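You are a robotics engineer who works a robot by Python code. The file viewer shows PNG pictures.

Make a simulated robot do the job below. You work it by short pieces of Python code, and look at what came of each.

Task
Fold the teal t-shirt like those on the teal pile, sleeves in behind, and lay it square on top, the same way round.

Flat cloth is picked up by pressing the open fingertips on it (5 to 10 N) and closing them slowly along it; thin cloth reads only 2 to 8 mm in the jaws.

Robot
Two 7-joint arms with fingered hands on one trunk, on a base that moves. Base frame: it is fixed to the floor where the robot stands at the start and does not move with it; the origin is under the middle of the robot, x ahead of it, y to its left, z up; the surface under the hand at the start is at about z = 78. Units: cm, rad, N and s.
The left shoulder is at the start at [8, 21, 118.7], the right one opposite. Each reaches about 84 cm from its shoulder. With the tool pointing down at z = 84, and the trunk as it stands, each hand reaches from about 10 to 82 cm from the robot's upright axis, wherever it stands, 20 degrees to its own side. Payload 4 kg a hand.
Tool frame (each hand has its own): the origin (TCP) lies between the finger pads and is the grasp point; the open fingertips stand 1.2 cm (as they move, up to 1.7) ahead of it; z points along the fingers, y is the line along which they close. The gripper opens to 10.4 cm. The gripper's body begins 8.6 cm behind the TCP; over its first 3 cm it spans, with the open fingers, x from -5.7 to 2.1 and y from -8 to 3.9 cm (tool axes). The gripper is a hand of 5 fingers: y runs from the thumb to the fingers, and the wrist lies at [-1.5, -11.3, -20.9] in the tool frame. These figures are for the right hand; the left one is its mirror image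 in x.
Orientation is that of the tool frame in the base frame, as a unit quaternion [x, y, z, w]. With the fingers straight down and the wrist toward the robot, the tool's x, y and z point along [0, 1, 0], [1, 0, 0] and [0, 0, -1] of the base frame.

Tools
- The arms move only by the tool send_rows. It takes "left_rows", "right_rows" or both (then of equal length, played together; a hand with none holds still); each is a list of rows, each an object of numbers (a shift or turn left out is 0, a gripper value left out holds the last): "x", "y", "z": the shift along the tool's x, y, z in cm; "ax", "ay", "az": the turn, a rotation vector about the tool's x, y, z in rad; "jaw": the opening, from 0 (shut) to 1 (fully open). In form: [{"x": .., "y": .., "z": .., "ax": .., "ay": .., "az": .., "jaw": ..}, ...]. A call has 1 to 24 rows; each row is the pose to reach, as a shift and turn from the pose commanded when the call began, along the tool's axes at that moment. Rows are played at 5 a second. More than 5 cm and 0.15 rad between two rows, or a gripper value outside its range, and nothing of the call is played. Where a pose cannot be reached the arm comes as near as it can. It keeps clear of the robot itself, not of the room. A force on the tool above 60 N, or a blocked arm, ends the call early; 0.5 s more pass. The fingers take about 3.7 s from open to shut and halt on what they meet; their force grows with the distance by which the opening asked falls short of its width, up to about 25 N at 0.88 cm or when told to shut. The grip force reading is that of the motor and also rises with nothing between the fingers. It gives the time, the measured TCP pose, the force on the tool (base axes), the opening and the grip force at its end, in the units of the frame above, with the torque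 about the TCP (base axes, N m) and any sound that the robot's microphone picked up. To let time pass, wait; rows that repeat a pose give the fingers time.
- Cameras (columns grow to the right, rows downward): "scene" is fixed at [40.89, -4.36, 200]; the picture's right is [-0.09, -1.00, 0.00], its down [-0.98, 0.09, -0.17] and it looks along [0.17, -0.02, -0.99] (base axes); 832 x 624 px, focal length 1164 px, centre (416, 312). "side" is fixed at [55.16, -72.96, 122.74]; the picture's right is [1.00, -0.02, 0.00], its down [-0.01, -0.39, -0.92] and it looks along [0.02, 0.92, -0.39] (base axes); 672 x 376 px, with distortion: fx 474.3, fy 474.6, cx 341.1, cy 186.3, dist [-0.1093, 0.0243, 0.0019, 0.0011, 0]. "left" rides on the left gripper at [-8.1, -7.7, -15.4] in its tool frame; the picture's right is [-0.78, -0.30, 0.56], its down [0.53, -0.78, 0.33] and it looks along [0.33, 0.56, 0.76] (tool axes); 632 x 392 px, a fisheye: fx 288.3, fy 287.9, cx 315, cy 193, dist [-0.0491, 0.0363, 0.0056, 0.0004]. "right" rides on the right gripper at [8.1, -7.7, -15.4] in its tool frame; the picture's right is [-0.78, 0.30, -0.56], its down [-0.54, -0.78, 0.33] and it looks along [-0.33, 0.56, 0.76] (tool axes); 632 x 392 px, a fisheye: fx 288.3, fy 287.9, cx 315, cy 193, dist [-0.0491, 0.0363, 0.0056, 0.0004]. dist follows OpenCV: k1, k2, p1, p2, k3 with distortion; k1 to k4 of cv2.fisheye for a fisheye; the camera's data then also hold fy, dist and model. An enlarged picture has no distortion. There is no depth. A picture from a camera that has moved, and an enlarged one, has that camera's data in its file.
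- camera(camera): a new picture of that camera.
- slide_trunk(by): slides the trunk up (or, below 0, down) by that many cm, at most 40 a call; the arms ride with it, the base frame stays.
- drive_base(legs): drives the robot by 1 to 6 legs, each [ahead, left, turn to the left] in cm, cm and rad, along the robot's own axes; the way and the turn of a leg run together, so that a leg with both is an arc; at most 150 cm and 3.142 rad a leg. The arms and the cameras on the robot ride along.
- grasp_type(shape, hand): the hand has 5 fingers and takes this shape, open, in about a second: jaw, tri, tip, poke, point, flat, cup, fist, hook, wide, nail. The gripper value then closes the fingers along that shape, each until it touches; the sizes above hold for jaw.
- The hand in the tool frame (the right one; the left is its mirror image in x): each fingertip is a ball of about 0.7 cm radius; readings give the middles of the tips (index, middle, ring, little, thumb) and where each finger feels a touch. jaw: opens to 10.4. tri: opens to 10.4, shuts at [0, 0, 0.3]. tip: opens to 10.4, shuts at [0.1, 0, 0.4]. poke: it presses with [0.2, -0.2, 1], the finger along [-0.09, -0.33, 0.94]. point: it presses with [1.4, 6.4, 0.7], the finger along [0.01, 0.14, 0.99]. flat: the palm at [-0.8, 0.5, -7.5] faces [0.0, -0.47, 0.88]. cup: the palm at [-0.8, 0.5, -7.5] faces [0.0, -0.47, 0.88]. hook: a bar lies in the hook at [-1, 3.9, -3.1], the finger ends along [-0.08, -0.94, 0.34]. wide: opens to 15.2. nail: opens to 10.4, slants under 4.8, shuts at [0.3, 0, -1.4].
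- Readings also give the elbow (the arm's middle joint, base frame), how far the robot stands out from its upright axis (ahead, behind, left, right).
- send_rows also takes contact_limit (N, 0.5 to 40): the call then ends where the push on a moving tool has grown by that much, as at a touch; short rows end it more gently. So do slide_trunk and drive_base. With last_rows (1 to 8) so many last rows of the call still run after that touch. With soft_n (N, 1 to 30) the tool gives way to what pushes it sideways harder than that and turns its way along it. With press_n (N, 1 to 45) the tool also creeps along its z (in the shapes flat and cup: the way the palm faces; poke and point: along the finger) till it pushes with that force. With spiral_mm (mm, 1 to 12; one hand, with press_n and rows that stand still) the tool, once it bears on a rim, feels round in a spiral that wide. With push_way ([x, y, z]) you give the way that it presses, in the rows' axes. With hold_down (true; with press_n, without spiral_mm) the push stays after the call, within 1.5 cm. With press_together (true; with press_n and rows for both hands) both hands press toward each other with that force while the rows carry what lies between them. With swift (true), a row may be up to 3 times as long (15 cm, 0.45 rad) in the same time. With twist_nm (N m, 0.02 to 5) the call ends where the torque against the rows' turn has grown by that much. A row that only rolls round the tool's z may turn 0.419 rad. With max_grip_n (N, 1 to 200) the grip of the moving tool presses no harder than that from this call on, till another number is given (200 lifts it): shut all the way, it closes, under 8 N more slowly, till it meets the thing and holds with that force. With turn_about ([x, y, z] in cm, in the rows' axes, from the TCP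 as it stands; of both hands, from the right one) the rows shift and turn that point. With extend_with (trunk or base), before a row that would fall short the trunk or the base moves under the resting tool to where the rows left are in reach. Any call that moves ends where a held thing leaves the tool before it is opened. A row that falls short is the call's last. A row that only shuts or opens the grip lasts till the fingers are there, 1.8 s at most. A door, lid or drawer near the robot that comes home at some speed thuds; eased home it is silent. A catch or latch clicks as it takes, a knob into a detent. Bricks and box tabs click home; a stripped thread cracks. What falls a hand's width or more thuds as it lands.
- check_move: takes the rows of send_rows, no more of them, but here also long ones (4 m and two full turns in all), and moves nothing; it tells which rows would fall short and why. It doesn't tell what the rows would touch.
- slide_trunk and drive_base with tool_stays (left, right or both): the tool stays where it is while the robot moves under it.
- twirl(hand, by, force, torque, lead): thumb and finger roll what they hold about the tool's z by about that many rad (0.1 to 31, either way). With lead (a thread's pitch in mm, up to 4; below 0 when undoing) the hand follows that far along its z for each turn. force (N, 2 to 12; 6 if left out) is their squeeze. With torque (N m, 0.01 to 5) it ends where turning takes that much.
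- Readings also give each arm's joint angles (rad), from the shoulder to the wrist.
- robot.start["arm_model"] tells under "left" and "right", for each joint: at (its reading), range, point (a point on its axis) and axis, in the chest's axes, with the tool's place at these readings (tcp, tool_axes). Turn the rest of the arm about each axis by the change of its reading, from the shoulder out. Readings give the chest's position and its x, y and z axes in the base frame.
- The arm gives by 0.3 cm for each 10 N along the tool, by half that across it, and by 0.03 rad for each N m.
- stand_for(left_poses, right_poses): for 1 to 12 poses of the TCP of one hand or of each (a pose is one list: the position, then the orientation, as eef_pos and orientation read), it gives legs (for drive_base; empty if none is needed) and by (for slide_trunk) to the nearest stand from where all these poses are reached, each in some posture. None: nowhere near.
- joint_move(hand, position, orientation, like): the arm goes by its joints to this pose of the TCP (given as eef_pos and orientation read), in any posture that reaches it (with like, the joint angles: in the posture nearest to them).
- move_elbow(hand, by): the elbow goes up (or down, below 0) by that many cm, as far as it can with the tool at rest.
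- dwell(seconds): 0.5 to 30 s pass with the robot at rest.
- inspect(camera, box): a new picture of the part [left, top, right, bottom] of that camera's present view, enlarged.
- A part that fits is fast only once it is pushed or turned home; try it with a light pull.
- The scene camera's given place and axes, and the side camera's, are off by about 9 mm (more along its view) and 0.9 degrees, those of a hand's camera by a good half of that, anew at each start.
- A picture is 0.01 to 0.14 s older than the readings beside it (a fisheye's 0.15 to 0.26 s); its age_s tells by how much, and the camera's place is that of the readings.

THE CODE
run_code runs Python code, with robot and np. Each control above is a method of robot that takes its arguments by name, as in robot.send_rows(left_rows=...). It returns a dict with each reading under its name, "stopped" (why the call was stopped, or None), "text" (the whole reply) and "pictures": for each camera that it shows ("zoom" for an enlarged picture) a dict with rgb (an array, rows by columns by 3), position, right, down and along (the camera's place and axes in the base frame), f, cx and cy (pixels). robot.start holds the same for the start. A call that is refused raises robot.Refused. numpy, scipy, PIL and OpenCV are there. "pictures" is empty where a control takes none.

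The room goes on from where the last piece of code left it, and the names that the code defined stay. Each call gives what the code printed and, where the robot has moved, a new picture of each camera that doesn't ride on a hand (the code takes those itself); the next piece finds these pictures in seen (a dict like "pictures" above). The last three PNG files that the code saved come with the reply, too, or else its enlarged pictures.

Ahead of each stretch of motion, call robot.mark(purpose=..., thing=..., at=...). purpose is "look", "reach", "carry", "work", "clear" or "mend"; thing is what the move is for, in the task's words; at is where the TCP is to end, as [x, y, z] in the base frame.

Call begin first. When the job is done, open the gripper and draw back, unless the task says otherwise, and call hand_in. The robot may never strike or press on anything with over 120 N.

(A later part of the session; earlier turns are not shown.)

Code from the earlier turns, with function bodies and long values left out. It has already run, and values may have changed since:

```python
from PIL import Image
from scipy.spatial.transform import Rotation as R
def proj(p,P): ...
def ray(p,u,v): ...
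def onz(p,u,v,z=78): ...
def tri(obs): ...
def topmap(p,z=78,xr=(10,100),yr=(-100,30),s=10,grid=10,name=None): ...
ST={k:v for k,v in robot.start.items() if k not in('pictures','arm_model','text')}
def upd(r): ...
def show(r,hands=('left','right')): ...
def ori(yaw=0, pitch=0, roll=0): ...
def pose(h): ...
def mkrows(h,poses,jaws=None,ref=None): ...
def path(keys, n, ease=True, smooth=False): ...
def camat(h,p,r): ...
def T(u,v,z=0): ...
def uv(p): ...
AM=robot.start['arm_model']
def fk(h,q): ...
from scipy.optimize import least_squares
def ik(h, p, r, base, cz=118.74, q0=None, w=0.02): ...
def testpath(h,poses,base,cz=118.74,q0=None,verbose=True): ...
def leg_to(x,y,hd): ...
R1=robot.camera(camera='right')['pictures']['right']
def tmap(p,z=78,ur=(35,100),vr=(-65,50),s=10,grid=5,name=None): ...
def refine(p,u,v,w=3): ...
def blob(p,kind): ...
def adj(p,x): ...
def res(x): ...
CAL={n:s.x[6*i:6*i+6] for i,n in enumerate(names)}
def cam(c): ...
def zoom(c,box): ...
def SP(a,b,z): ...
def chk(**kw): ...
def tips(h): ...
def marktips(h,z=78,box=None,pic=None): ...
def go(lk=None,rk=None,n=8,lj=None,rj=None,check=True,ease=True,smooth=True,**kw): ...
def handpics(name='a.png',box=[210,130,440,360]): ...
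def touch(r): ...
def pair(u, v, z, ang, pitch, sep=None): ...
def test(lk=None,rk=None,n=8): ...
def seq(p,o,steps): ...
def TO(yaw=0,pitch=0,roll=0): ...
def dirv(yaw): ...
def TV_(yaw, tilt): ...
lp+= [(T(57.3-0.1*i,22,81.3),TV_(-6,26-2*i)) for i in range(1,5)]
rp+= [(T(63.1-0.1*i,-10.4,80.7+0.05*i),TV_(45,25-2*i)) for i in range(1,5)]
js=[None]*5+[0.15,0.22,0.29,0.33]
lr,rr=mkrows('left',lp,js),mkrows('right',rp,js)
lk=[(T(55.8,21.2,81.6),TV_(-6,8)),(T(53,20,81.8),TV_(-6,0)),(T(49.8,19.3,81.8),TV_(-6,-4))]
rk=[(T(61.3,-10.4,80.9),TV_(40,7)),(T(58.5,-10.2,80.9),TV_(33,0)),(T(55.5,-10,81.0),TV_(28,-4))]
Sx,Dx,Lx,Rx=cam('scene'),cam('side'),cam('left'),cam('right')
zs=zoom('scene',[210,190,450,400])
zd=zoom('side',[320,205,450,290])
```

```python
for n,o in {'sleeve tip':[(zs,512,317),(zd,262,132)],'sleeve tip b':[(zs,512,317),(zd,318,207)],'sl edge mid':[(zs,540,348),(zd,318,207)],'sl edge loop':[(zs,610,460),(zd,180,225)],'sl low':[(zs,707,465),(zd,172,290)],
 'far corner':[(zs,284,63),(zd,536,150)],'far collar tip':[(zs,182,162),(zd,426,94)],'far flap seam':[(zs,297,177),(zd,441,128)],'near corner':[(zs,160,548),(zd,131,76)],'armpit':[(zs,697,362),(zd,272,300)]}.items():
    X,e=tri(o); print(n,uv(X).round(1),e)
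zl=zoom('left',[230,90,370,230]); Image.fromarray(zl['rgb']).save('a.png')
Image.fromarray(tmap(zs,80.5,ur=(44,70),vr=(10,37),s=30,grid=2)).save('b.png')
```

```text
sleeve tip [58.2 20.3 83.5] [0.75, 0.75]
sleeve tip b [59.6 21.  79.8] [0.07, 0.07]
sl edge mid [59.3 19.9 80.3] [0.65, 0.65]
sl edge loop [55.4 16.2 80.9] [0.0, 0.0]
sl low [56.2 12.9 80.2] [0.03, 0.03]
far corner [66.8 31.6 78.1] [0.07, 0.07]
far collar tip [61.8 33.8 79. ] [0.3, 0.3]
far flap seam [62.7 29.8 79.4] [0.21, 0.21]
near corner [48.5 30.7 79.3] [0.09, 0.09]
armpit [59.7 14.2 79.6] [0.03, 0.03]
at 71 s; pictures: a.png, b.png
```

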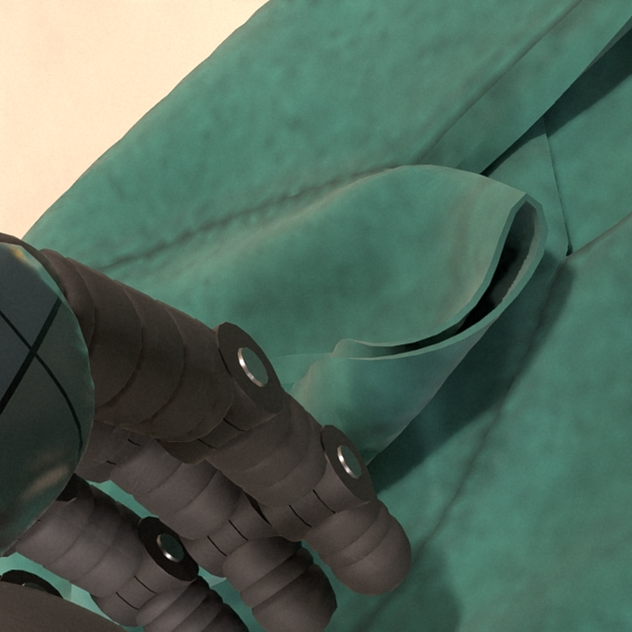

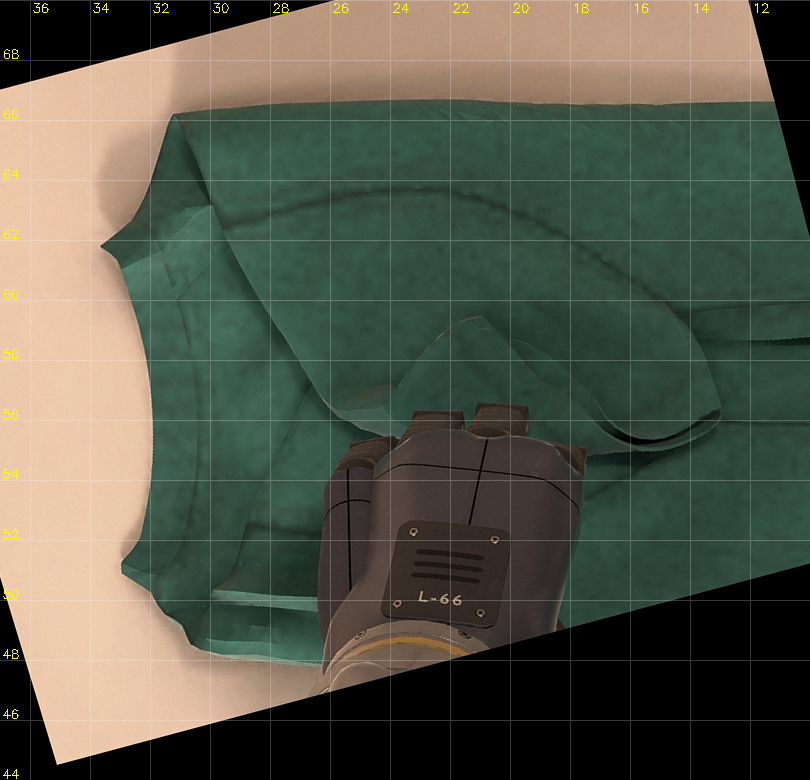

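```python
robot.mark(purpose='mend',thing='teal t-shirt: roll out the far sleeve tip',at=T(57.2,20.6,81.5).tolist())
lk=[(T(50,19.6,84),TV_(-4,-6)),(T(54,20.3,85.2),TV_(-2,-8)),(T(57.2,20.6,84),TV_(0,-10)),(T(57.2,20.6,81.6),TV_(0,-10))]
rk=[(T(56.5,-10,85),TV_(30,0)),(T(60,-8,90),TV_(36,2)),(T(63,-5,93),TV_(42,3))]
r=go(lk,rk,n=14,lj=[0.33,0.36,0.42,0.48,0.54,0.6,0.66,0.7]+[0.7]*6)
print(ST['left_joint angles'],ST['right_joint angles'],[uv(t).round(1).tolist() for t in tips('left')])
Image.fromarray(zoom('left',[230,130,420,320])['rgb']).save('a.png'); Image.fromarray(zoom('side',[320,205,450,290])['rgb']).save('b.png')
```

```text
t 75.1 stopped None base [12.35, 6.09, -0.438] chest z 118.76
  left [60.84, -0.19, 81.63] F [1.8, 1.2, -0.4] w 7.2 grip 0.0 elbow [29.6, -8.3, 116.6]
  right [57.46, -26.13, 93.03] F [-1.0, -0.4, -0.4] w 3.44 grip 0.0 elbow [20.2, -45.0, 119.4]
[-1.038, 1.47, 2.049, 1.796, -0.908, -0.824, -1.0] [0.75, 1.58, -1.761, 1.604, 1.499, -0.698, 0.063] [[61.4, 20.0, 80.6], [61.4, 21.7, 80.5], [61.5, 23.5, 80.8], [62.0, 24.9, 82.1], [52.9, 20.6, 82.1]]
at 75 s; pictures: scene, side, a.png, b.png
```

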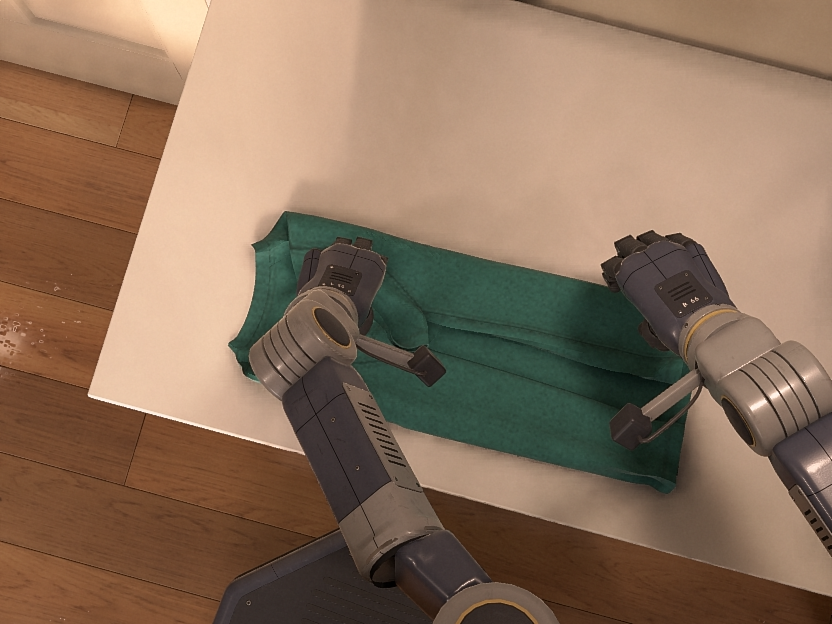

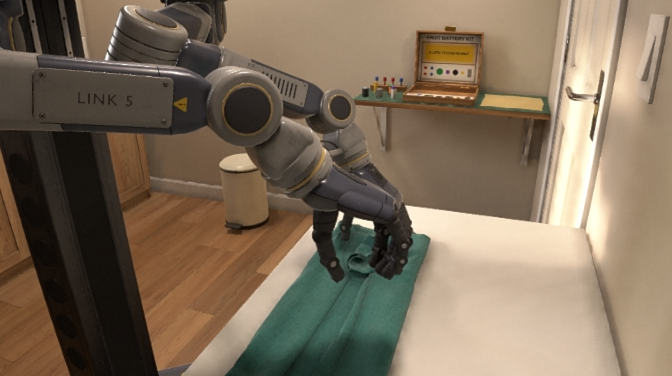

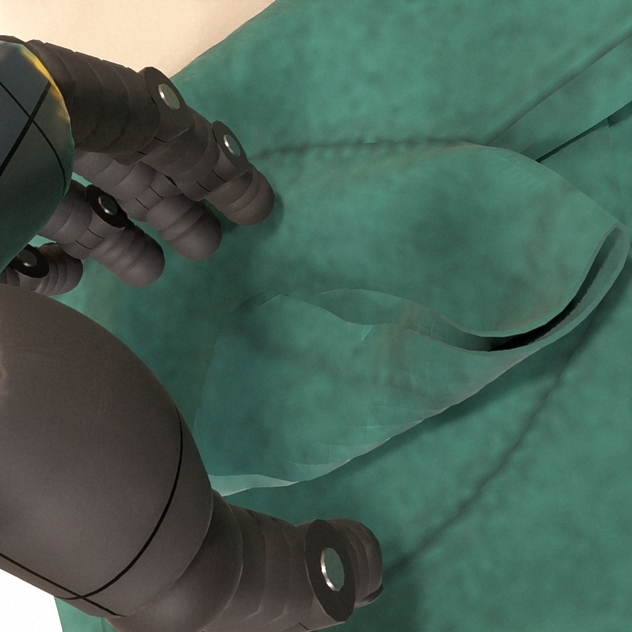

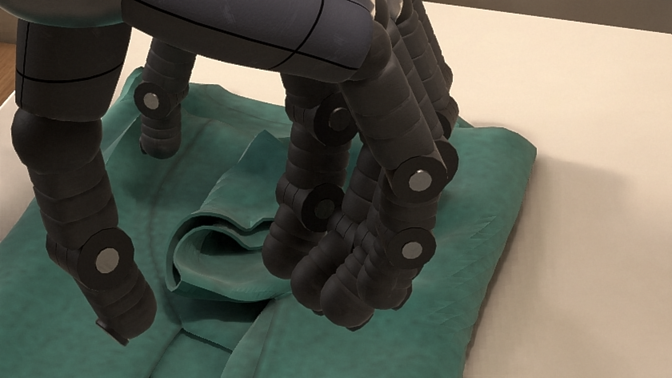

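```python
n=14
fu=np.interp(np.arange(1,n+1),[0,2,n],[61.4,60.8,49.3]); fz=np.interp(np.arange(1,n+1),[0,2,7,n],[80.55,79.95,80.05,80.3])
js=np.interp(np.arange(1,n+1),[0,5,n],[0.7,0.7,0.3])
lp=[]
for u_,z_,j in zip(fu,fz,js):
    hy=(j*10.36+1.4)/2; o=TV_(0,-10); off=o.apply([0.25,hy,0.4]); lp.append((T(u_,20.8,z_)-off,o))
lr=mkrows('left',lp,list(js))
if chk(left_rows=lr):
    r=upd(robot.send_rows(left_rows=lr)); show(r)
Image.fromarray(zoom('left',[210,110,440,340])['rgb']).save('a.png'); Image.fromarray(zoom('side',[310,205,450,300])['rgb']).save('b.png')
Sx=cam('scene'); tmap(Sx,78.6,ur=(40,75),vr=(-22,40),s=20,name='c.png');
```

```text
every row is in reach
left fingertips at the last pose, as now bent (base frame): [[55.0, 1.2, 79.9], [55.6, 2.8, 79.9], [56.3, 4.3, 80.2], [57.3, 5.6, 81.5], [47.2, 4.6, 81.5]]
t 78.4 stopped None base [12.35, 6.09, -0.438] chest z 118.76
  left [51.35, 3.17, 81.15] F [1.7, 1.4, -1.2] w 3.56 grip 0.1 elbow [21.5, -7.5, 116.1]
  right [57.43, -26.15, 93.03] F [-0.4, -0.7, -0.6] w 3.44 grip 0.1 elbow [20.2, -45.0, 119.4]
at 78 s; pictures: scene, side, a.png, b.png, c.png
```

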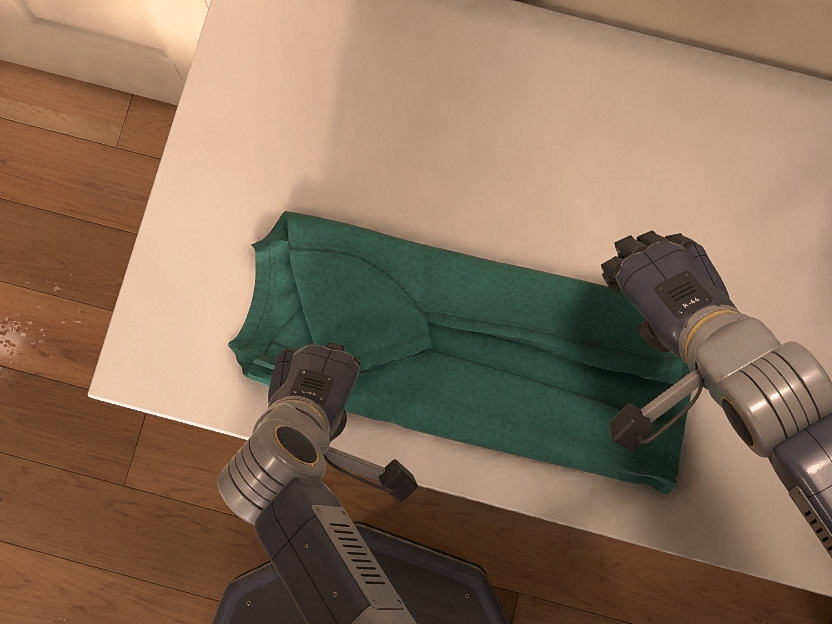

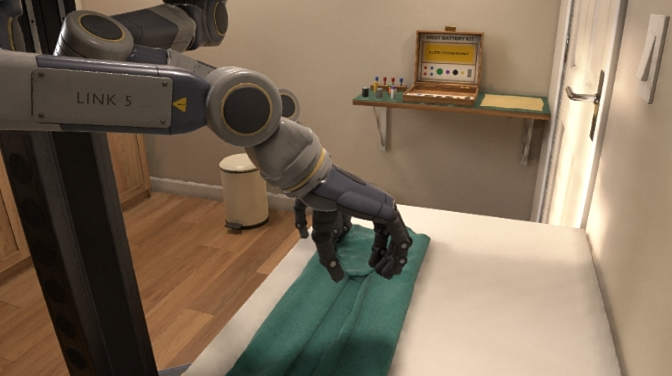

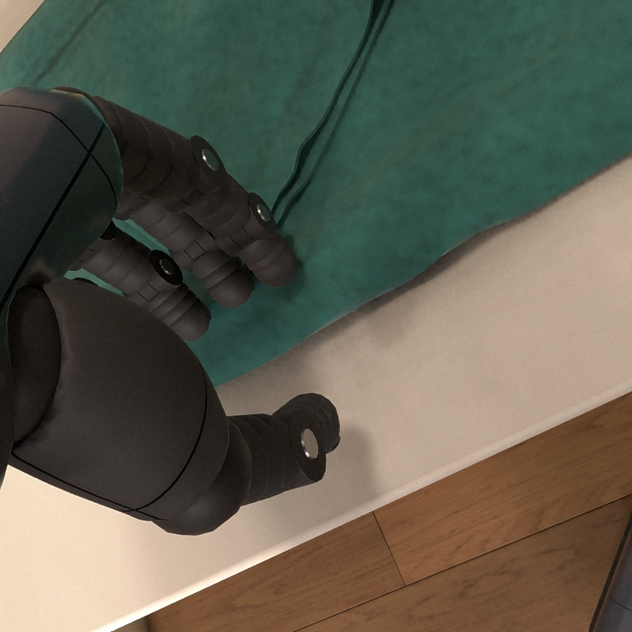

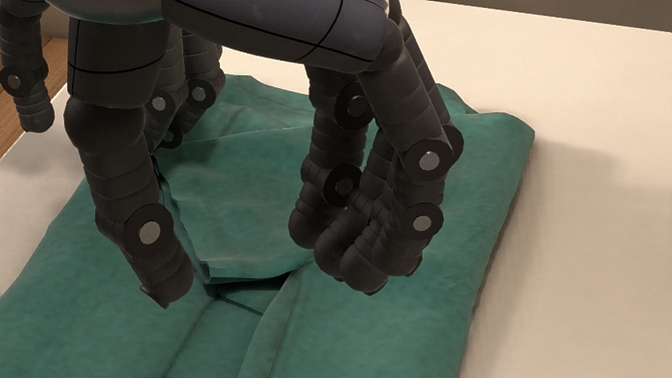

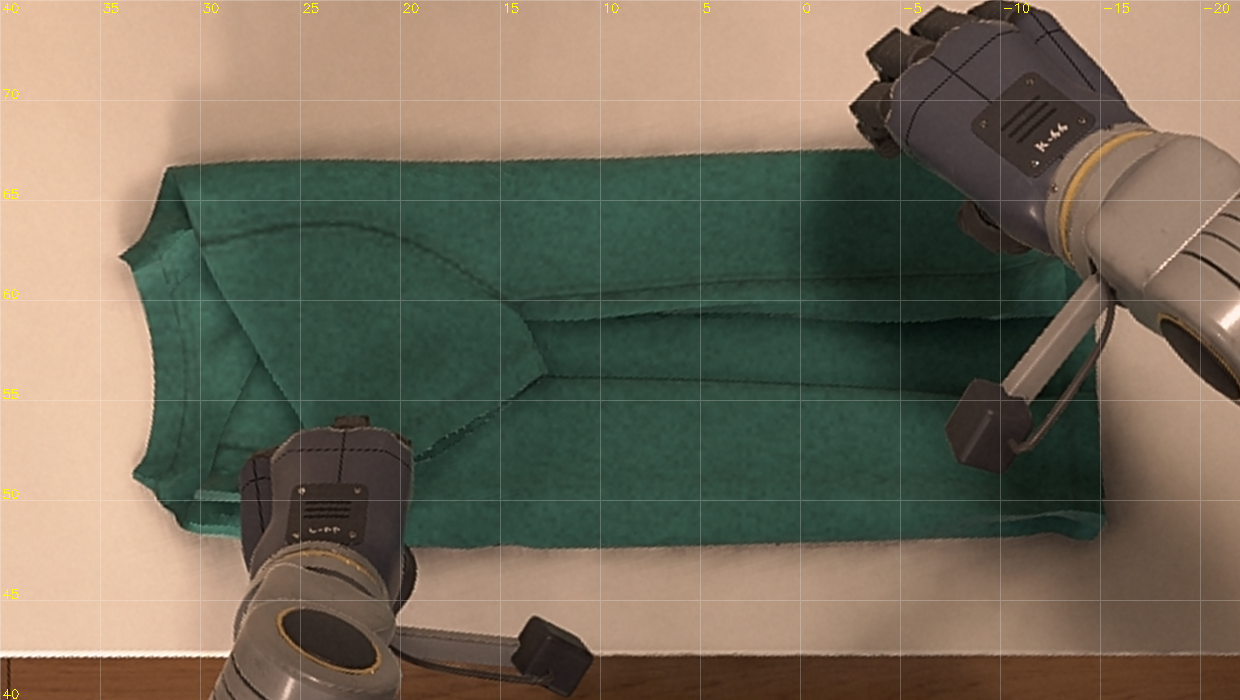

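```python
def segd(a,b,c,d,n=12):
    s=np.linspace(0,1,n)[:,None]; A=a+(b-a)*s; B=c+(d-c)*s
    return np.min(np.linalg.norm(A[:,None]-B[None],axis=2))
def caps(h,p,r,pts=None,hy=2.8):
    m=np.array([1 if h=='right' else -1,1,1.]); W=lambda v:p+r.apply(np.array(v)*m)
    C={'cam':(W([8.3,-8.2,-16.2]),W([8.3,-8.2,-16.2]),2.8),'stalk':(W([8.3,-8.2,-16.2]),W([0,-8,-16]),1),
       'idx':(W([.6,hy,.4]),W([1,hy+1.8,-5]),.9),'idx2':(W([1,hy+1.8,-5]),W([1,2.6,-9]),1.2),'lit':(W([-4.3,hy,-1.2]),W([-4.7,hy+1.5,-5]),.9),'lit2':(W([-4.7,hy+1.5,-5]),W([-4.7,2,-9]),1.2),
       'palm1':(W([0.3,1.5,-9]),W([-.8,-6,-15]),2.3),'palm2':(W([-3.8,1.5,-9]),W([-2.3,-6,-15]),2.3),'thumb':(W([0,-hy,.2]),W([0,-5,-9]),1.4),'wrist':(W([-1.5,-7,-16]),W([-1.5,-11.3,-20.9]),5.2)}
    if pts is not None: C['fore']=(pts[3],pts[5],5); C['upper']=(pts[1],pts[3],6)
    return C
def clearance(A,B):
    return min(((round(segd(a[0],a[1],b[0],b[1])-a[2]-b[2],1),ka,kb) for ka,a in A.items() for kb,b in B.items()))
for yl,yr in [(-60,75),(-60,90),(-75,75),(-75,90),(-90,90),(-45,90),(-75,100)]:
    print(yl,yr,clearance(caps('left',T(50.6,28.8,79.5),TO(yl,6)),caps('right',T(64.4,29,79.5),TO(yr,0))),
      clearance(caps('left',T(50.6,28.8,79.5),TO(yl,30)),caps('right',T(64.4,29,79.5),TO(yr,30))),
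      clearance(caps('left',T(50.6,28.8,79.5),TO(yl,-25)),caps('right',T(64.4,29,79.5),TO(yr,25))))
print('swap')
for yl,yr in [(-90,90),(-105,90),(-90,75),(-105,105)]:
    print(yl,yr,clearance(caps('left',T(64.4,29,79.5),TO(yl,6)),caps('right',T(50.6,28.8,79.5),TO(yr,0))),
      clearance(caps('left',T(64.4,29,79.5),TO(yl,-25)),caps('right',T(50.6,28.8,79.5),TO(yr,25))))
def bestik(h,p,r,base,cz):
    lo,hi=np.array(AM[h]['range']).T; sg=1 if h=='right' else -1; best=None
    for q0 in ([.5*sg,1,-1*sg,1.2,.5*sg,-1,.5*sg],[0,1.2,-1.5*sg,1.2,1.5*sg,-1,0],[.8*sg,1.3,-1.8*sg,1.6,1.5*sg,-.7,0],[0,.6,-.8*sg,1.3,1.5*sg,-1.2,-1*sg]):
        q,e1,e2,pts=ik(h,p,r,base,cz,q0); mg=np.min(np.minimum(q-lo,hi-q))
        if best is None or (mg-e1-10*e2)>best[0]: best=(mg-e1-10*e2,q,pts)
    return best
def B_(u,v,hd): return (*T(u,v)[:2],np.radians(hd-20))
print('pick')
for st in [(9.5,10,-5),(9.5,10,15),(9.5,15,15),(9.5,20,10),(9.5,25,0)]:
    a=bestik('left',T(50.6,28.8,79.5),TO(-75,6),B_(*st),118.7); b=bestik('right',T(64.4,29,79.5),TO(88,0),B_(*st),118.7)
    print(st,round(a[0],2),a[1].round(1),uv(a[2][3]).round(0),round(b[0],2),b[1].round(1),uv(b[2][3]).round(0))
print('place')
for st in [(9.5,-25,-15),(9.5,-25,-30),(9.5,-35,-5),(9.5,-35,-20),(9.5,-45,0),(9.5,-50,10)]:
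  for nm,v,z,pl_,pr_ in [('hang',-54,127,25,25),('mid',-33,107,0,15),('end',-51,84,-20,25)]:
    a=bestik('left',T(48.8,v,z),TO(-75,pl_),B_(*st),122); b=bestik('right',T(62.6,v,z),TO(88,pr_),B_(*st),122)
    print(st,nm,round(a[0],2),a[1].round(1),uv(a[2][3]).round(0),round(b[0],2),b[1].round(1),uv(b[2][3]).round(0))
```

```text
-60 75 (np.float64(4.3), 'palm1', 'cam') (np.float64(5.7), 'lit2', 'palm1') (np.float64(2.4), 'palm2', 'palm1')
-60 90 (np.float64(5.0), 'lit2', 'palm1') (np.float64(5.7), 'lit2', 'idx2') (np.float64(3.1), 'palm2', 'palm1')
-75 75 (np.float64(4.2), 'palm2', 'cam') (np.float64(5.1), 'lit2', 'palm1') (np.float64(2.3), 'palm1', 'cam')
-75 90 (np.float64(5.2), 'palm2', 'palm1') (np.float64(5.6), 'lit2', 'idx2') (np.float64(4.2), 'palm2', 'palm1')
-90 90 (np.float64(5.3), 'palm2', 'cam') (np.float64(5.7), 'lit2', 'idx2') (np.float64(4.7), 'palm2', 'cam')
-45 90 (np.float64(4.9), 'lit2', 'palm1') (np.float64(6.2), 'lit2', 'idx2') (np.float64(2.8), 'palm2', 'palm1')
-75 100 (np.float64(4.9), 'palm2', 'palm1') (np.float64(5.4), 'lit2', 'idx2') (np.float64(4.6), 'palm2', 'palm1')
swap
-90 90 (np.float64(5.3), 'palm1', 'palm2') (np.float64(4.9), 'cam', 'palm2')
-105 90 (np.float64(5.1), 'palm1', 'palm2') (np.float64(4.2), 'palm1', 'palm2')
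-90 75 (np.float64(4.9), 'palm1', 'palm2') (np.float64(5.4), 'cam', 'palm2')
-105 105 (np.float64(5.5), 'palm1', 'palm2') (np.float64(3.2), 'palm1', 'palm2')
pick
(9.5, 10, -5) 0.21 [-1.6 -0.5  1.8  1.7  1.2 -1.5 -1.2] [19. 43. 92.] -0.61 [-0.6  1.3 -1.3  0.1  2.  -1.  -1.3] [ 41.   0. 109.]
(9.5, 10, 15) 0.2 [-0.8  1.2  1.8  1.4 -0.6 -1.8 -2.3] [ 35.  17. 107.] 0.8 [ 0.1  0.9 -0.9  0.8  1.1 -1.1 -0.9] [ 46.  -5. 100.]
(9.5, 15, 15) 0.25 [-1.   1.1  1.8  1.5 -0.6 -1.8 -2.2] [ 32.  18. 107.] 0.94 [ 0.3  1.1 -1.4  1.   1.6 -0.9 -0.8] [ 49.  -7. 105.]
(9.5, 20, 10) 0.27 [-0.9  0.4  0.9  1.6  0.4 -1.7 -1.4] [21. 34. 91.] 0.95 [ 0.3  1.1 -1.4  1.   1.6 -1.  -0.9] [ 47.  -5. 104.]
(9.5, 25, 0) 0.43 [-0.5  0.2  0.4  1.7  0.6 -1.6 -1.1] [20. 44. 89.] 0.8 [ 0.2  1.1 -1.4  0.8  1.6 -1.  -1.1] [ 43.  -2. 105.]
place
(9.5, -25, -15) hang 0.37 [-1.3  1.7  1.   1.5 -0.6 -1.6 -0.9] [ 21. -37. 124.] -1.12 [ 0.3  1.9 -1.6  0.2  2.8 -2.  -1.4] [ 35. -64. 132.]
(9.5, -25, -15) mid 0.27 [-1.3  1.9  1.5  2.  -1.2 -1.6 -1.7] [ 21. -35. 131.] 0.64 [ 0.2  1.4 -1.2  0.9  2.1 -1.4 -1.1] [ 37. -63. 118.]
(9.5, -25, -15) end 0.61 [-1.3  1.3  1.7  1.  -1.2 -1.1 -0.9] [ 22. -36. 114.] -1.1 [ 0.2  1.2 -1.2  0.1  2.1 -1.7 -2.1] [ 36. -61. 109.]
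(9.5, -25, -30) hang 0.23 [-1.2  1.6  0.9  1.7 -0.7 -1.8 -0.9] [ 22. -40. 123.] -5.02 [-0.1  1.9 -1.   0.1  2.2 -2.  -1.5] [ 31. -62. 130.]
(9.5, -25, -30) mid 0.22 [-1.1  1.9  1.5  2.2 -1.3 -1.6 -1.9] [ 23. -39. 133.] 0.4 [-0.3  1.4 -0.7  0.4  1.6 -1.6 -1.3] [ 35. -54. 117.]
(9.5, -25, -30) end 0.68 [-1.2  1.2  1.7  1.3 -1.  -1.2 -1. ] [ 21. -39. 113.] -5.03 [-0.1  1.2 -1.2  0.1  2.1 -1.6 -2.1] [ 31. -60. 110.]
(9.5, -35, -5) hang 0.12 [-1.3  1.7  0.9  1.6 -0.6 -1.9 -1. ] [ 22. -45. 124.] 0.25 [ 0.6  1.7 -0.9  0.8  2.3 -1.7 -1.1] [ 38. -76. 125.]
(9.5, -35, -5) mid 0.11 [-1.2  2.1  1.6  2.  -1.4 -1.6 -2. ] [ 25. -41. 136.] 0.72 [ 0.3  1.4 -1.3  1.1  2.  -1.2 -0.9] [ 42. -70. 118.]
(9.5, -35, -5) end 0.53 [-1.3  1.5  2.   1.2 -1.3 -1.  -1.3] [ 22. -45. 120.] 0.61 [ 0.6  1.  -1.3  0.7  2.1 -1.4 -1.8] [ 34. -73. 105.]
(9.5, -35, -20) hang 0.14 [-1.4  2.   1.1  1.8 -1.  -1.7 -1.3] [ 18. -45. 134.] 0.13 [ 0.1  1.8 -1.   0.3  2.3 -1.9 -1.3] [ 36. -70. 129.]
(9.5, -35, -20) mid 0.01 [-1.   2.1  1.6  2.2 -1.5 -1.6 -2.2] [ 29. -43. 138.] 0.68 [-0.2  1.4 -1.1  0.8  1.9 -1.3 -1.1] [ 39. -64. 117.]
(9.5, -35, -20) end 0.6 [-1.3  1.4  1.9  1.5 -1.1 -1.1 -1.4] [ 21. -48. 118.] -0.12 [-0.1  1.1 -1.1  0.1  2.2 -1.5 -2. ] [ 36. -66. 109.]
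(9.5, -45, 0) hang 0.04 [-1.4  2.1  1.3  1.7 -1.1 -1.8 -1.5] [ 19. -50. 137.] 0.47 [ 0.6  1.7 -0.9  1.   2.3 -1.5 -0.9] [ 41. -84. 124.]
(9.5, -45, 0) mid 0.01 [-0.9  2.1  1.7  1.9 -1.6 -1.7 -2.3] [ 31. -45. 139.] 0.8 [ 0.1  1.4 -1.1  1.1  1.8 -1.1 -0.7] [ 46. -72. 115.]
(9.5, -45, 0) end 0.51 [-1.4  1.4  1.9  1.5 -1.1 -1.2 -1.6] [ 22. -53. 118.] 0.83 [ 0.6  0.9 -1.3  0.9  2.  -1.2 -1.6] [ 36. -81. 103.]
(9.5, -50, 10) hang 0.02 [-1.4  2.1  1.3  1.7 -1.1 -1.9 -1.6] [ 21. -52. 138.] 0.52 [ 0.8  1.6 -0.9  1.2  2.2 -1.4 -0.7] [ 45. -88. 123.]
(9.5, -50, 10) mid 0.01 [-0.9  2.1  1.8  1.8 -1.6 -1.7 -2.3] [ 32. -45. 139.] 0.81 [ 0.3  1.4 -1.2  1.2  1.7 -1.1 -0.6] [ 50. -74. 115.]
(9.5, -50, 10) end 0.5 [-1.4  1.4  2.   1.4 -1.2 -1.2 -1.7] [ 23. -56. 119.] 0.9 [ 0.8  0.8 -1.4  1.1  2.  -1.1 -1.5] [ 37. -85. 102.]
at 78 s; pictures: none, as the robot has not moved
```

```python
def ik2(h,p,r,base,cz,q0):
    # least change + keep from limits
    Rb=R.from_euler('z',base[2]); c=np.array([base[0],base[1],cz])+Rb.apply([0.3,-0.1,0])
    pl=Rb.inv().apply(np.array(p)-c); rl=(Rb.inv()*r).as_matrix()
    lo,hi=np.array(AM[h]['range']).T; q0=np.clip(np.array(q0,float),lo+.021,hi-.021); mid=(lo+hi)/2; hw=(hi-lo)/2
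    def f(q):
        t,Rm,_,_=fk(h,q); return np.r_[3*(t-pl),90*R.from_matrix(Rm@rl.T).as_rotvec(),0.3*(q-q0),0.5*((q-mid)/hw)**3]
    s=least_squares(f,q0,bounds=(lo+0.02,hi-0.02)); e=f(s.x)
    return s.x,np.linalg.norm(e[:3])/3+np.linalg.norm(e[3:6])/9,Rb.apply(fk(h,s.x)[2])+c
def run_plan(plan,verbose=True):
    q={h:np.array(ST[h+'_joint angles']) for h in('left','right')}
    for nm,st,cz,L,Rr in plan:
        o=[];C={}
        for h,(p,r) in(('left',L),('right',Rr)):
            for it in range(3): q[h],e,pts=ik2(h,p,r,B_(*st),cz,q[h])
            lo,hi=np.array(AM[h]['range']).T; mg=np.minimum(q[h]-lo,hi-q[h]); C[h]=caps(h,p,r,pts)
            o.append('%s e%.1f m%.2f(j%d) elb%s'%(h[0],e,mg.min(),mg.argmin()+1,uv(pts[3]).round(0).astype(int).tolist()))
        print('  ',nm,*o,'clr %.1f %s %s'%clearance(C['left'],C['right']))
def planB(s1,s2,yl=-88,yr=88,cz2=125):
    P=lambda ul,ur,v,z,pl,pr:((T(ul,v,z),TO(yl,pl)),(T(ur,v,z),TO(yr,pr)))
    return [('pre',s1,118.7,(T(58,27,88),TO(yl/2,3)),(T(54,12,88),TO(65,3))),('pick',s1,118.7,*P(64.4,50.6,29,79.5,6,0)),('lift',s1,118.7,*P(64,50.2,18,105,15,10)),('top',s1,cz2,*P(63,49,12,125,25,20)),
      ('hang',s2,cz2,*P(62.6,48.8,-54,126,25,20)),('mid',s2,cz2,*P(62.6,48.8,-33,107,5,10)),('end',s2,cz2,*P(62.6,48.8,-51,84,-20,25)),('brush',s2,cz2,*P(62.6,48.8,-58,83,0,0))]
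for s1,s2 in [((9.5,10,-5),(9.5,-40,-15)),((9.5,20,-5),(9.5,-45,-10)),((9.5,20,-5),(9.5,-35,-25)),((9.5,25,-10),(9.5,-30,-30))]:
    print(s1,s2); run_plan(planB(s1,s2))
```

```text
(9.5, 10, -5) (9.5, -40, -15)
   pre l e0.0 m0.38(j6) elb[40, 9, 114] r e0.0 m0.92(j4) elb[38, -27, 106] clr 1.9 upper cam
   pick l e0.0 m0.25(j6) elb[46, 21, 109] r e0.0 m1.02(j4) elb[40, -10, 102] clr -0.5 upper wrist
   lift l e0.0 m0.08(j6) elb[43, 15, 129] r e0.0 m0.76(j6) elb[42, -22, 110] clr 2.6 upper wrist
   top l e0.0 m0.02(j6) elb[39, 15, 141] r e0.0 m0.63(j6) elb[41, -26, 121] clr 4.0 fore idx2
   hang l e0.0 m0.07(j6) elb[36, -47, 135] r e0.0 m0.41(j6) elb[32, -85, 122] clr 3.6 fore idx2
   mid l e0.0 m0.16(j6) elb[44, -41, 134] r e0.0 m0.83(j6) elb[38, -73, 115] clr 0.9 upper wrist
   end l e0.0 m0.70(j6) elb[35, -47, 114] r e0.0 m0.69(j6) elb[20, -77, 100] clr 5.3 cam palm2
   brush l e0.0 m0.71(j6) elb[34, -45, 110] r e0.0 m0.73(j6) elb[22, -82, 105] clr 4.7 cam palm2
(9.5, 20, -5) (9.5, -45, -10)
   pre l e0.0 m0.51(j6) elb[31, 14, 111] r e0.0 m0.84(j4) elb[32, -23, 106] clr 6.3 upper cam
   pick l e0.0 m0.29(j6) elb[42, 25, 106] r e0.0 m1.02(j6) elb[38, -9, 100] clr 2.0 fore wrist
   lift l e0.0 m0.15(j6) elb[39, 19, 126] r e0.0 m0.70(j6) elb[38, -20, 110] clr 4.4 upper cam
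   top l e0.0 m0.05(j6) elb[37, 18, 135] r e0.0 m0.52(j6) elb[36, -23, 120] clr 3.1 fore idx2
   hang l e0.0 m0.02(j6) elb[37, -49, 136] r e0.0 m0.49(j6) elb[35, -88, 121] clr 2.6 fore idx2
   mid l e0.0 m0.14(j6) elb[45, -42, 134] r e0.0 m0.87(j6) elb[41, -75, 115] clr 0.2 upper wrist
   end l e0.0 m0.67(j6) elb[35, -50, 114] r e0.0 m0.76(j6) elb[21, -80, 99] clr 5.3 cam palm2
   brush l e0.0 m0.65(j6) elb[34, -48, 110] r e0.0 m0.76(j6) elb[24, -85, 103] clr 4.7 cam palm2
(9.5, 20, -5) (9.5, -35, -25)
   pre l e0.0 m0.51(j6) elb[31, 14, 111] r e0.0 m0.84(j4) elb[32, -23, 106] clr 6.3 upper cam
   pick l e0.0 m0.29(j6) elb[42, 25, 106] r e0.0 m1.02(j6) elb[38, -9, 100] clr 2.0 fore wrist
   lift l e0.0 m0.15(j6) elb[39, 19, 126] r e0.0 m0.70(j6) elb[38, -20, 110] clr 4.4 upper cam
   top l e0.0 m0.05(j6) elb[37, 18, 135] r e0.0 m0.52(j6) elb[36, -23, 120] clr 3.1 fore idx2
   hang l e0.0 m0.08(j6) elb[36, -46, 134] r e0.0 m0.31(j6) elb[28, -80, 123] clr 3.9 fore idx2
   mid l e0.0 m0.16(j6) elb[44, -41, 134] r e0.0 m0.76(j6) elb[33, -71, 115] clr 0.9 upper wrist
   end l e0.0 m0.70(j6) elb[35, -46, 114] r e0.0 m0.60(j6) elb[20, -73, 102] clr 5.3 cam palm2
   brush l e0.0 m0.73(j6) elb[34, -43, 109] r e0.0 m0.68(j6) elb[21, -77, 106] clr 4.7 cam palm2
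(9.5, 25, -10) (9.5, -30, -30)
   pre l e0.0 m0.58(j6) elb[28, 16, 110] r e0.0 m0.92(j4) elb[28, -20, 105] clr 6.4 idx2 idx2
   pick l e0.0 m0.29(j6) elb[41, 26, 105] r e0.0 m0.97(j6) elb[35, -7, 100] clr 2.0 upper cam
   lift l e0.0 m0.18(j6) elb[38, 21, 125] r e0.0 m0.64(j6) elb[34, -18, 111] clr 5.1 palm1 palm2
   top l e0.0 m0.09(j6) elb[36, 20, 134] r e0.0 m0.45(j6) elb[33, -20, 121] clr 4.0 fore idx2
   hang l e0.0 m0.14(j6) elb[36, -44, 133] r e0.0 m0.21(j6) elb[25, -75, 125] clr 5.2 fore idx2
   mid l e0.0 m0.18(j6) elb[42, -40, 133] r e0.0 m0.70(j6) elb[30, -68, 116] clr 2.0 upper wrist
   end l e0.0 m0.73(j6) elb[35, -42, 114] r e0.0 m0.50(j6) elb[20, -69, 104] clr 5.3 cam palm2
   brush l e0.0 m0.80(j6) elb[35, -40, 109] r e0.0 m0.62(j6) elb[20, -72, 108] clr 4.7 cam palm2
at 78 s; pictures: none, as the robot has not moved
```

```python
def run_plan(plan,ql=None):
    q={h:np.array(ST[h+'_joint angles']) for h in('left','right')}
    if ql is not None: q['left']=np.array(ql)
    out=[]
    for nm,st,cz,L,Rr in plan:
        o=[];C={}
        for h,(p,r) in(('left',L),('right',Rr)):
            for it in range(3): q[h],e,pts=ik2(h,p,r,B_(*st),cz,q[h])
            lo,hi=np.array(AM[h]['range']).T; mg=np.minimum(q[h]-lo,hi-q[h]); C[h]=caps(h,p,r,pts)
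            o.append('%s e%.1f m%.2f(j%d) elb%s'%(h[0],e,mg.min(),mg.argmin()+1,uv(pts[3]).round(0).astype(int).tolist()))
        print('  ',nm,*o,'clr %.1f %s %s'%clearance(C['left'],C['right'])); out.append(dict(q))
    return out
qr=np.array(ST['right_joint angles']); print(fk('right',qr)[0])
for s in ([1,1,1,1,1,1,1],[1,1,-1,1,-1,1,-1],[1,1,1,1,1,1,-1],[1,1,1,1,-1,1,1]): print(s,fk('left',qr*s)[0].round(1),fk('left',qr*s)[2][3].round(1),fk('left',qr*s)[1].round(2).tolist())
print(fk('right',qr)[1].round(2).tolist())
QL=[0.8,1.0,-1.0,1.5,0.8,-1.2,0]
def planA(s1,s2,yl=-75,yr=88,cz2=125):
    P=lambda ur,ul,v,z,pl,pr:((T(ul,v,z),TO(yl,pl)),(T(ur,v,z),TO(yr,pr)))
    return [('pre',s1,118.7,(T(50,29,88),TO(yl,3)),(T(64,12,88),TO(65,3))),('pick',s1,118.7,*P(64.4,50.6,29,79.5,6,0)),('lift',s1,118.7,*P(64,50.2,18,105,15,10)),('top',s1,cz2,*P(63,49,12,125,25,20)),
      ('hang',s2,cz2,*P(62.6,48.8,-54,126,25,20)),('mid',s2,cz2,*P(62.6,48.8,-33,107,5,10)),('end',s2,cz2,*P(62.6,48.8,-51,84,-20,25)),('brush',s2,cz2,*P(62.6,48.8,-58,83,0,0))]
for s1,s2 in [((9.5,10,-5),(9.5,-40,-15)),((9.5,10,-5),(9.5,-35,-5)),((9.5,20,-5),(9.5,-30,-25))]:
    print('B',s1,s2); o=run_plan(planB(s1,s2),QL); print(o[1])
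for s1,s2 in [((9.5,10,15),(9.5,-45,0))]:
    print('A',s1,s2); o=run_plan(planA(s1,s2),QL)
```

```text
[ 54.0093784   -9.84784313 -25.42139845]
[1, 1, 1, 1, 1, 1, 1] [ 54.   10.1 -25.4] [28.3 43.   0.6] [[0.73, 0.68, 0.05], [0.68, -0.73, -0.01], [0.03, 0.04, -1.0]]
[1, 1, -1, 1, -1, 1, -1] [  2.2  70.1 -25.5] [31.  40.1  0.6] [[-0.73, -0.68, -0.0], [-0.68, 0.73, 0.05], [-0.03, 0.04, -1.0]]
[1, 1, 1, 1, 1, 1, -1] [ 54.3  10.5 -25.5] [28.3 43.   0.6] [[0.79, 0.61, 0.11], [0.61, -0.79, 0.04], [0.11, 0.04, -0.99]]
[1, 1, 1, 1, -1, 1, 1] [60.9  7.3  9.3] [28.3 43.   0.6] [[-0.76, 0.55, 0.35], [-0.64, -0.73, -0.23], [0.12, -0.4, 0.91]]
[[-0.73, 0.68, 0.05], [0.68, 0.73, 0.01], [-0.03, 0.04, -1.0]]
B (9.5, 10, -5) (9.5, -40, -15)
   pre l e0.0 m0.63(j1) elb[26, 49, 96] r e0.0 m0.92(j4) elb[38, -27, 106] clr 6.4 idx2 idx2
   pick l e0.0 m0.61(j6) elb[36, 48, 101] r e0.0 m1.02(j4) elb[40, -10, 102] clr 5.2 palm1 palm2
   lift l e0.0 m0.56(j6) elb[41, 49, 110] r e0.0 m0.76(j6) elb[42, -22, 110] clr 5.1 palm1 palm2
   top l e0.0 m0.54(j6) elb[45, 45, 120] r e0.0 m0.63(j6) elb[41, -26, 121] clr 5.6 palm1 lit2
   hang l e0.0 m0.70(j6) elb[52, -16, 120] r e0.0 m0.41(j6) elb[32, -85, 122] clr 5.4 palm1 lit2
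   mid l e0.0 m0.60(j6) elb[43, -1, 116] r e0.0 m0.83(j6) elb[38, -73, 115] clr 5.1 palm1 palm2
   end l e0.0 m0.83(j6) elb[49, -21, 111] r e0.0 m0.69(j6) elb[20, -77, 100] clr 5.3 cam palm2
   brush l e0.0 m0.86(j4) elb[46, -22, 106] r e0.0 m0.73(j6) elb[22, -82, 105] clr 4.7 cam palm2
{'left': array([ 0.82233966,  0.94842807, -1.18898567,  0.94543816,  1.6117972 ,
       -1.39558847, -1.51988137]), 'right': array([-0.22286736,  0.97917015, -1.29300275,  1.05157804,  1.23846413,
       -0.90957471, -0.524555  ])}
B (9.5, 10, -5) (9.5, -35, -5)
   pre l e0.0 m0.63(j1) elb[26, 49, 96] r e0.0 m0.92(j4) elb[38, -27, 106] clr 6.4 idx2 idx2
   pick l e0.0 m0.61(j6) elb[36, 48, 101] r e0.0 m1.02(j4) elb[40, -10, 102] clr 5.2 palm1 palm2
   lift l e0.0 m0.56(j6) elb[41, 49, 110] r e0.0 m0.76(j6) elb[42, -22, 110] clr 5.1 palm1 palm2
   top l e0.0 m0.54(j6) elb[45, 45, 120] r e0.0 m0.63(j6) elb[41, -26, 121] clr 5.6 palm1 lit2
   hang l e0.0 m0.65(j2) elb[49, -16, 122] r e0.0 m0.33(j6) elb[31, -82, 121] clr 5.4 palm1 lit2
   mid l e0.0 m0.63(j6) elb[44, 0, 116] r e0.0 m0.81(j4) elb[38, -73, 114] clr 5.1 palm1 palm2
   end l e0.0 m0.36(j4) elb[45, -25, 113] r e0.0 m0.60(j6) elb[20, -74, 101] clr 5.3 cam palm2
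   brush l e0.0 m0.29(j4) elb[43, -26, 110] r e0.0 m0.69(j6) elb[21, -79, 106] clr 4.7 cam palm2
{'left': array([ 0.82233966,  0.94842807, -1.18898567,  0.94543816,  1.6117972 ,
       -1.39558847, -1.51988137]), 'right': array([-0.22286736,  0.97917015, -1.29300275,  1.05157804,  1.23846413,
       -0.90957471, -0.524555  ])}
B (9.5, 20, -5) (9.5, -30, -25)
   pre l e0.0 m0.71(j4) elb[31, 57, 97] r e0.0 m0.84(j4) elb[32, -23, 106] clr 6.4 idx2 idx2
   pick l e0.0 m0.73(j6) elb[38, 54, 99] r e0.0 m1.02(j6) elb[38, -9, 100] clr 5.2 palm1 palm2
   lift l e0.0 m0.66(j6) elb[45, 53, 109] r e0.0 m0.70(j6) elb[38, -20, 110] clr 5.1 palm1 palm2
   top l e0.0 m0.64(j6) elb[48, 48, 120] r e0.0 m0.52(j6) elb[36, -23, 120] clr 5.6 palm1 lit2
   hang l e0.0 m0.71(j2) elb[55, -14, 120] r e0.0 m0.23(j6) elb[26, -77, 124] clr 5.4 palm1 lit2
   mid l e0.0 m0.67(j6) elb[48, 3, 115] r e0.0 m0.72(j6) elb[31, -69, 115] clr 5.1 palm1 palm2
   end l e0.0 m0.77(j4) elb[52, -20, 111] r e0.0 m0.52(j6) elb[20, -70, 104] clr 5.3 cam palm2
   brush l e0.0 m0.73(j4) elb[49, -21, 107] r e0.0 m0.63(j6) elb[20, -73, 108] clr 4.7 cam palm2
{'left': array([ 0.64984989,  0.88755977, -1.15070089,  1.03458273,  1.51087184,
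       -1.2812469 , -1.32211337]), 'right': array([ 0.15349934,  0.90344245, -1.41138886,  1.32851126,  1.23977089,
       -0.98650901, -0.60413242])}
A (9.5, 10, 15) (9.5, -45, 0)
   pre l e0.0 m0.71(j6) elb[22, 55, 102] r e0.0 m1.00(j4) elb[44, -25, 106] clr 11.3 lit2 idx2
   pick l e0.0 m0.80(j6) elb[20, 52, 98] r e0.0 m0.80(j4) elb[48, -7, 103] clr 5.2 palm2 palm1
   lift l e0.0 m0.77(j6) elb[30, 54, 108] r e0.0 m0.69(j6) elb[49, -19, 111] clr 5.3 lit2 palm1
   top l e0.0 m0.75(j6) elb[35, 50, 119] r e0.0 m0.55(j6) elb[49, -23, 121] clr 5.6 lit2 palm1
   hang l e0.0 m0.70(j2) elb[45, -12, 121] r e0.0 m0.40(j6) elb[42, -83, 123] clr 5.4 lit2 palm1
   mid l e0.0 m0.59(j4) elb[30, 2, 115] r e0.0 m0.78(j6) elb[46, -70, 116] clr 5.0 lit2 palm1
   end l e0.0 m0.80(j6) elb[42, -18, 109] r e0.0 m0.70(j6) elb[34, -76, 102] clr 4.1 palm2 palm1
   brush l e0.0 m1.07(j6) elb[36, -19, 102] r e0.0 m0.73(j6) elb[36, -80, 106] clr 5.1 palm2 palm1
at 78 s; pictures: none, as the robot has not moved
```

```python
robot.mark(purpose='reach',thing='teal t-shirt, far shoulder',at=T(64.4,29,79.5).tolist())
r=go([(T(47.8,21.5,85),TV_(-3,-8)),(T(53,26,93),TO(-18,0))],None,n=7,lj=0.42)
pt,ot=T(64.4,30,90),TO(-88,5)
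ql,e,pts=ik2('left',pt,ot,tuple(ST['robot x, y, heading']),118.7,[0.82,0.95,-1.19,0.95,1.61,-1.4,-1.52]); print(ql.round(2),e,uv(pts[3]))
try:
    r=upd(robot.joint_move(hand='left',position=pt.tolist(),orientation=ot.as_quat().tolist(),like=ql.tolist())); show(r); print(r['left_joint angles'])
except robot.Refused as ex: print('refused',ex)
Lx=cam('left'); Image.fromarray(np.vstack([Lx['rgb'],cam('right')['rgb']])).save('a.png')
Sx=cam('scene'); tmap(Sx,78.6,ur=(40,75),vr=(-22,40),s=20,name='c.png');
```

```text
t 80.5 stopped None base [12.35, 6.09, -0.438] chest z 118.74
  left [58.69, 6.29, 92.92] F [2.5, 0.8, -1.3] w 4.14 grip 0.0 elbow [31.3, -8.2, 117.1]
  right [57.42, -26.14, 93.03] F [1.1, 0.1, -1.7] w 3.44 grip 0.3 elbow [20.1, -45.0, 119.4]
[ 0.89  1.14 -1.21  1.12  1.74 -1.49 -1.32] 0.0003813754371267822 [ 36.71370102  50.92795971 105.57568281]
t 86.7 stopped None base [12.35, 6.09, -0.438] chest z 118.74
  left [70.82, 6.15, 89.96] F [1.5, 2.4, 0.4] w 4.16 grip 0.1 elbow [51.4, 34.8, 104.4]
  right [57.56, -26.06, 93.02] F [1.8, 0.1, -1.1] w 3.44 grip 0.0 elbow [20.2, -45.0, 119.4]
[0.885, 1.101, -1.14, 1.134, 1.674, -1.531, -1.311]
at 87 s; pictures: scene, side, a.png, c.png
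```

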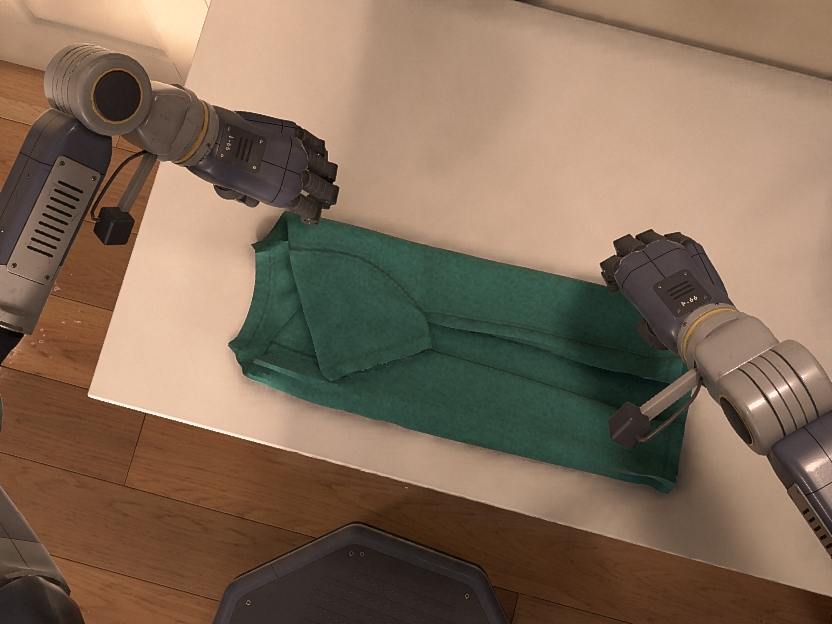

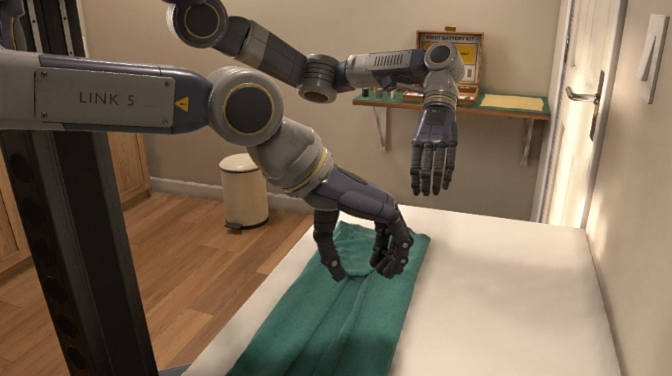

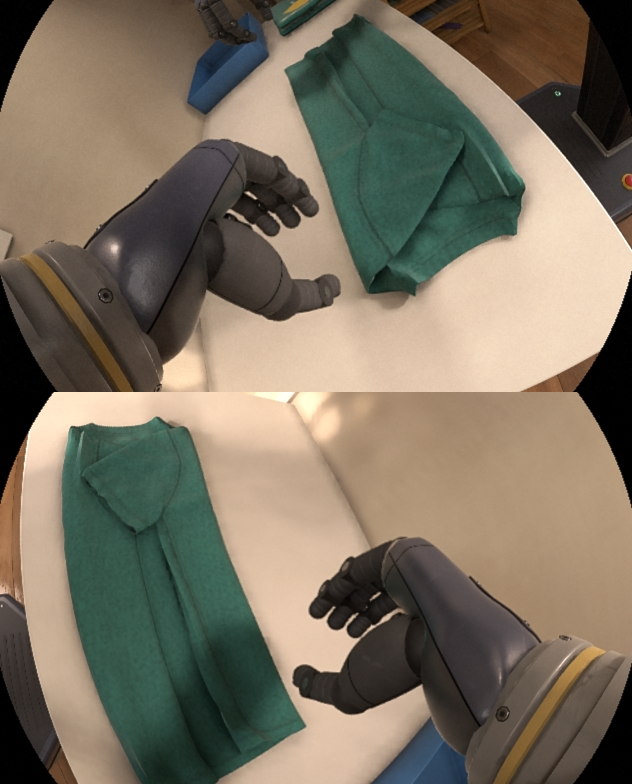

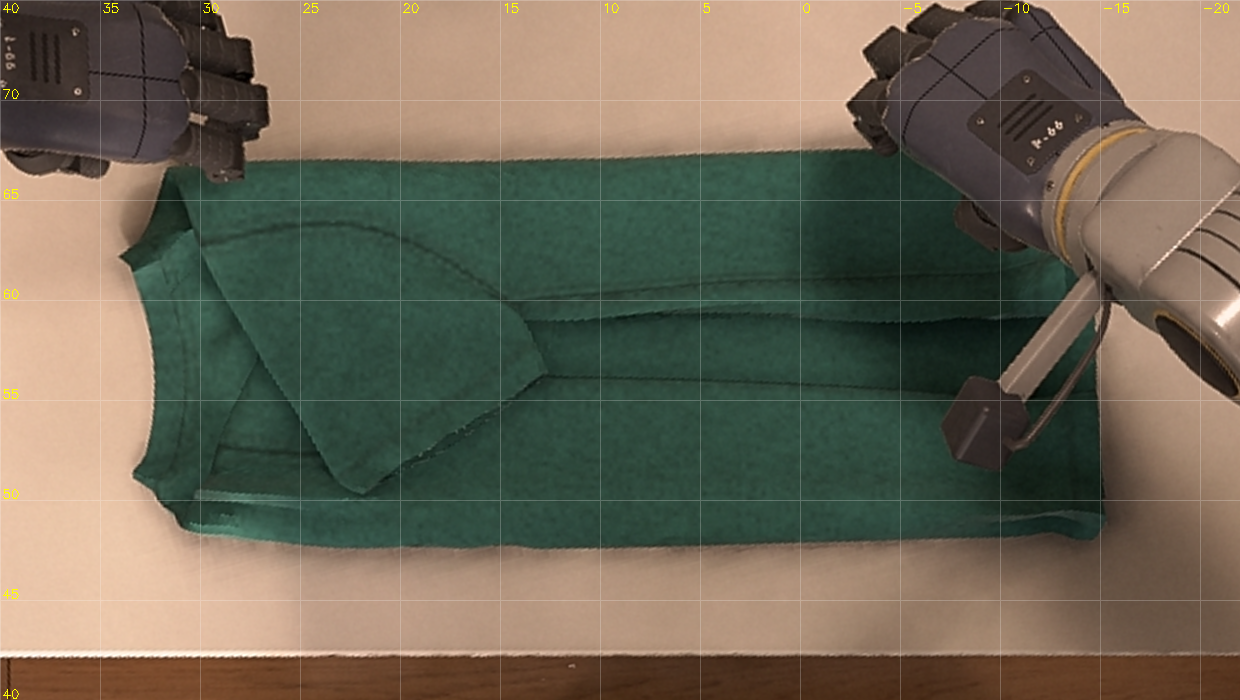

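```python
z1=zoom('left',[345,140,545,340]); z2=zoom('left',[330,0,600,130])
Image.fromarray(np.hstack([z1['rgb'],z2['rgb']])).save('a.png')
tmap(Lx,0,ur=(-60,60),vr=(-160,10),s=5,grid=10,name='b.png')
for px in [(487,30),(460,58),(560,75),(590,30)]: print(px,uv(onz(Lx,*px,0)).round(0))
```

```text
(487, 30) [-23. -83.   0.]
(460, 58) [  4. -75.   0.]
(560, 75) [-26. -31.   0.]
(590, 30) [-64. -43.   0.]
at 87 s; pictures: a.png, b.png
```

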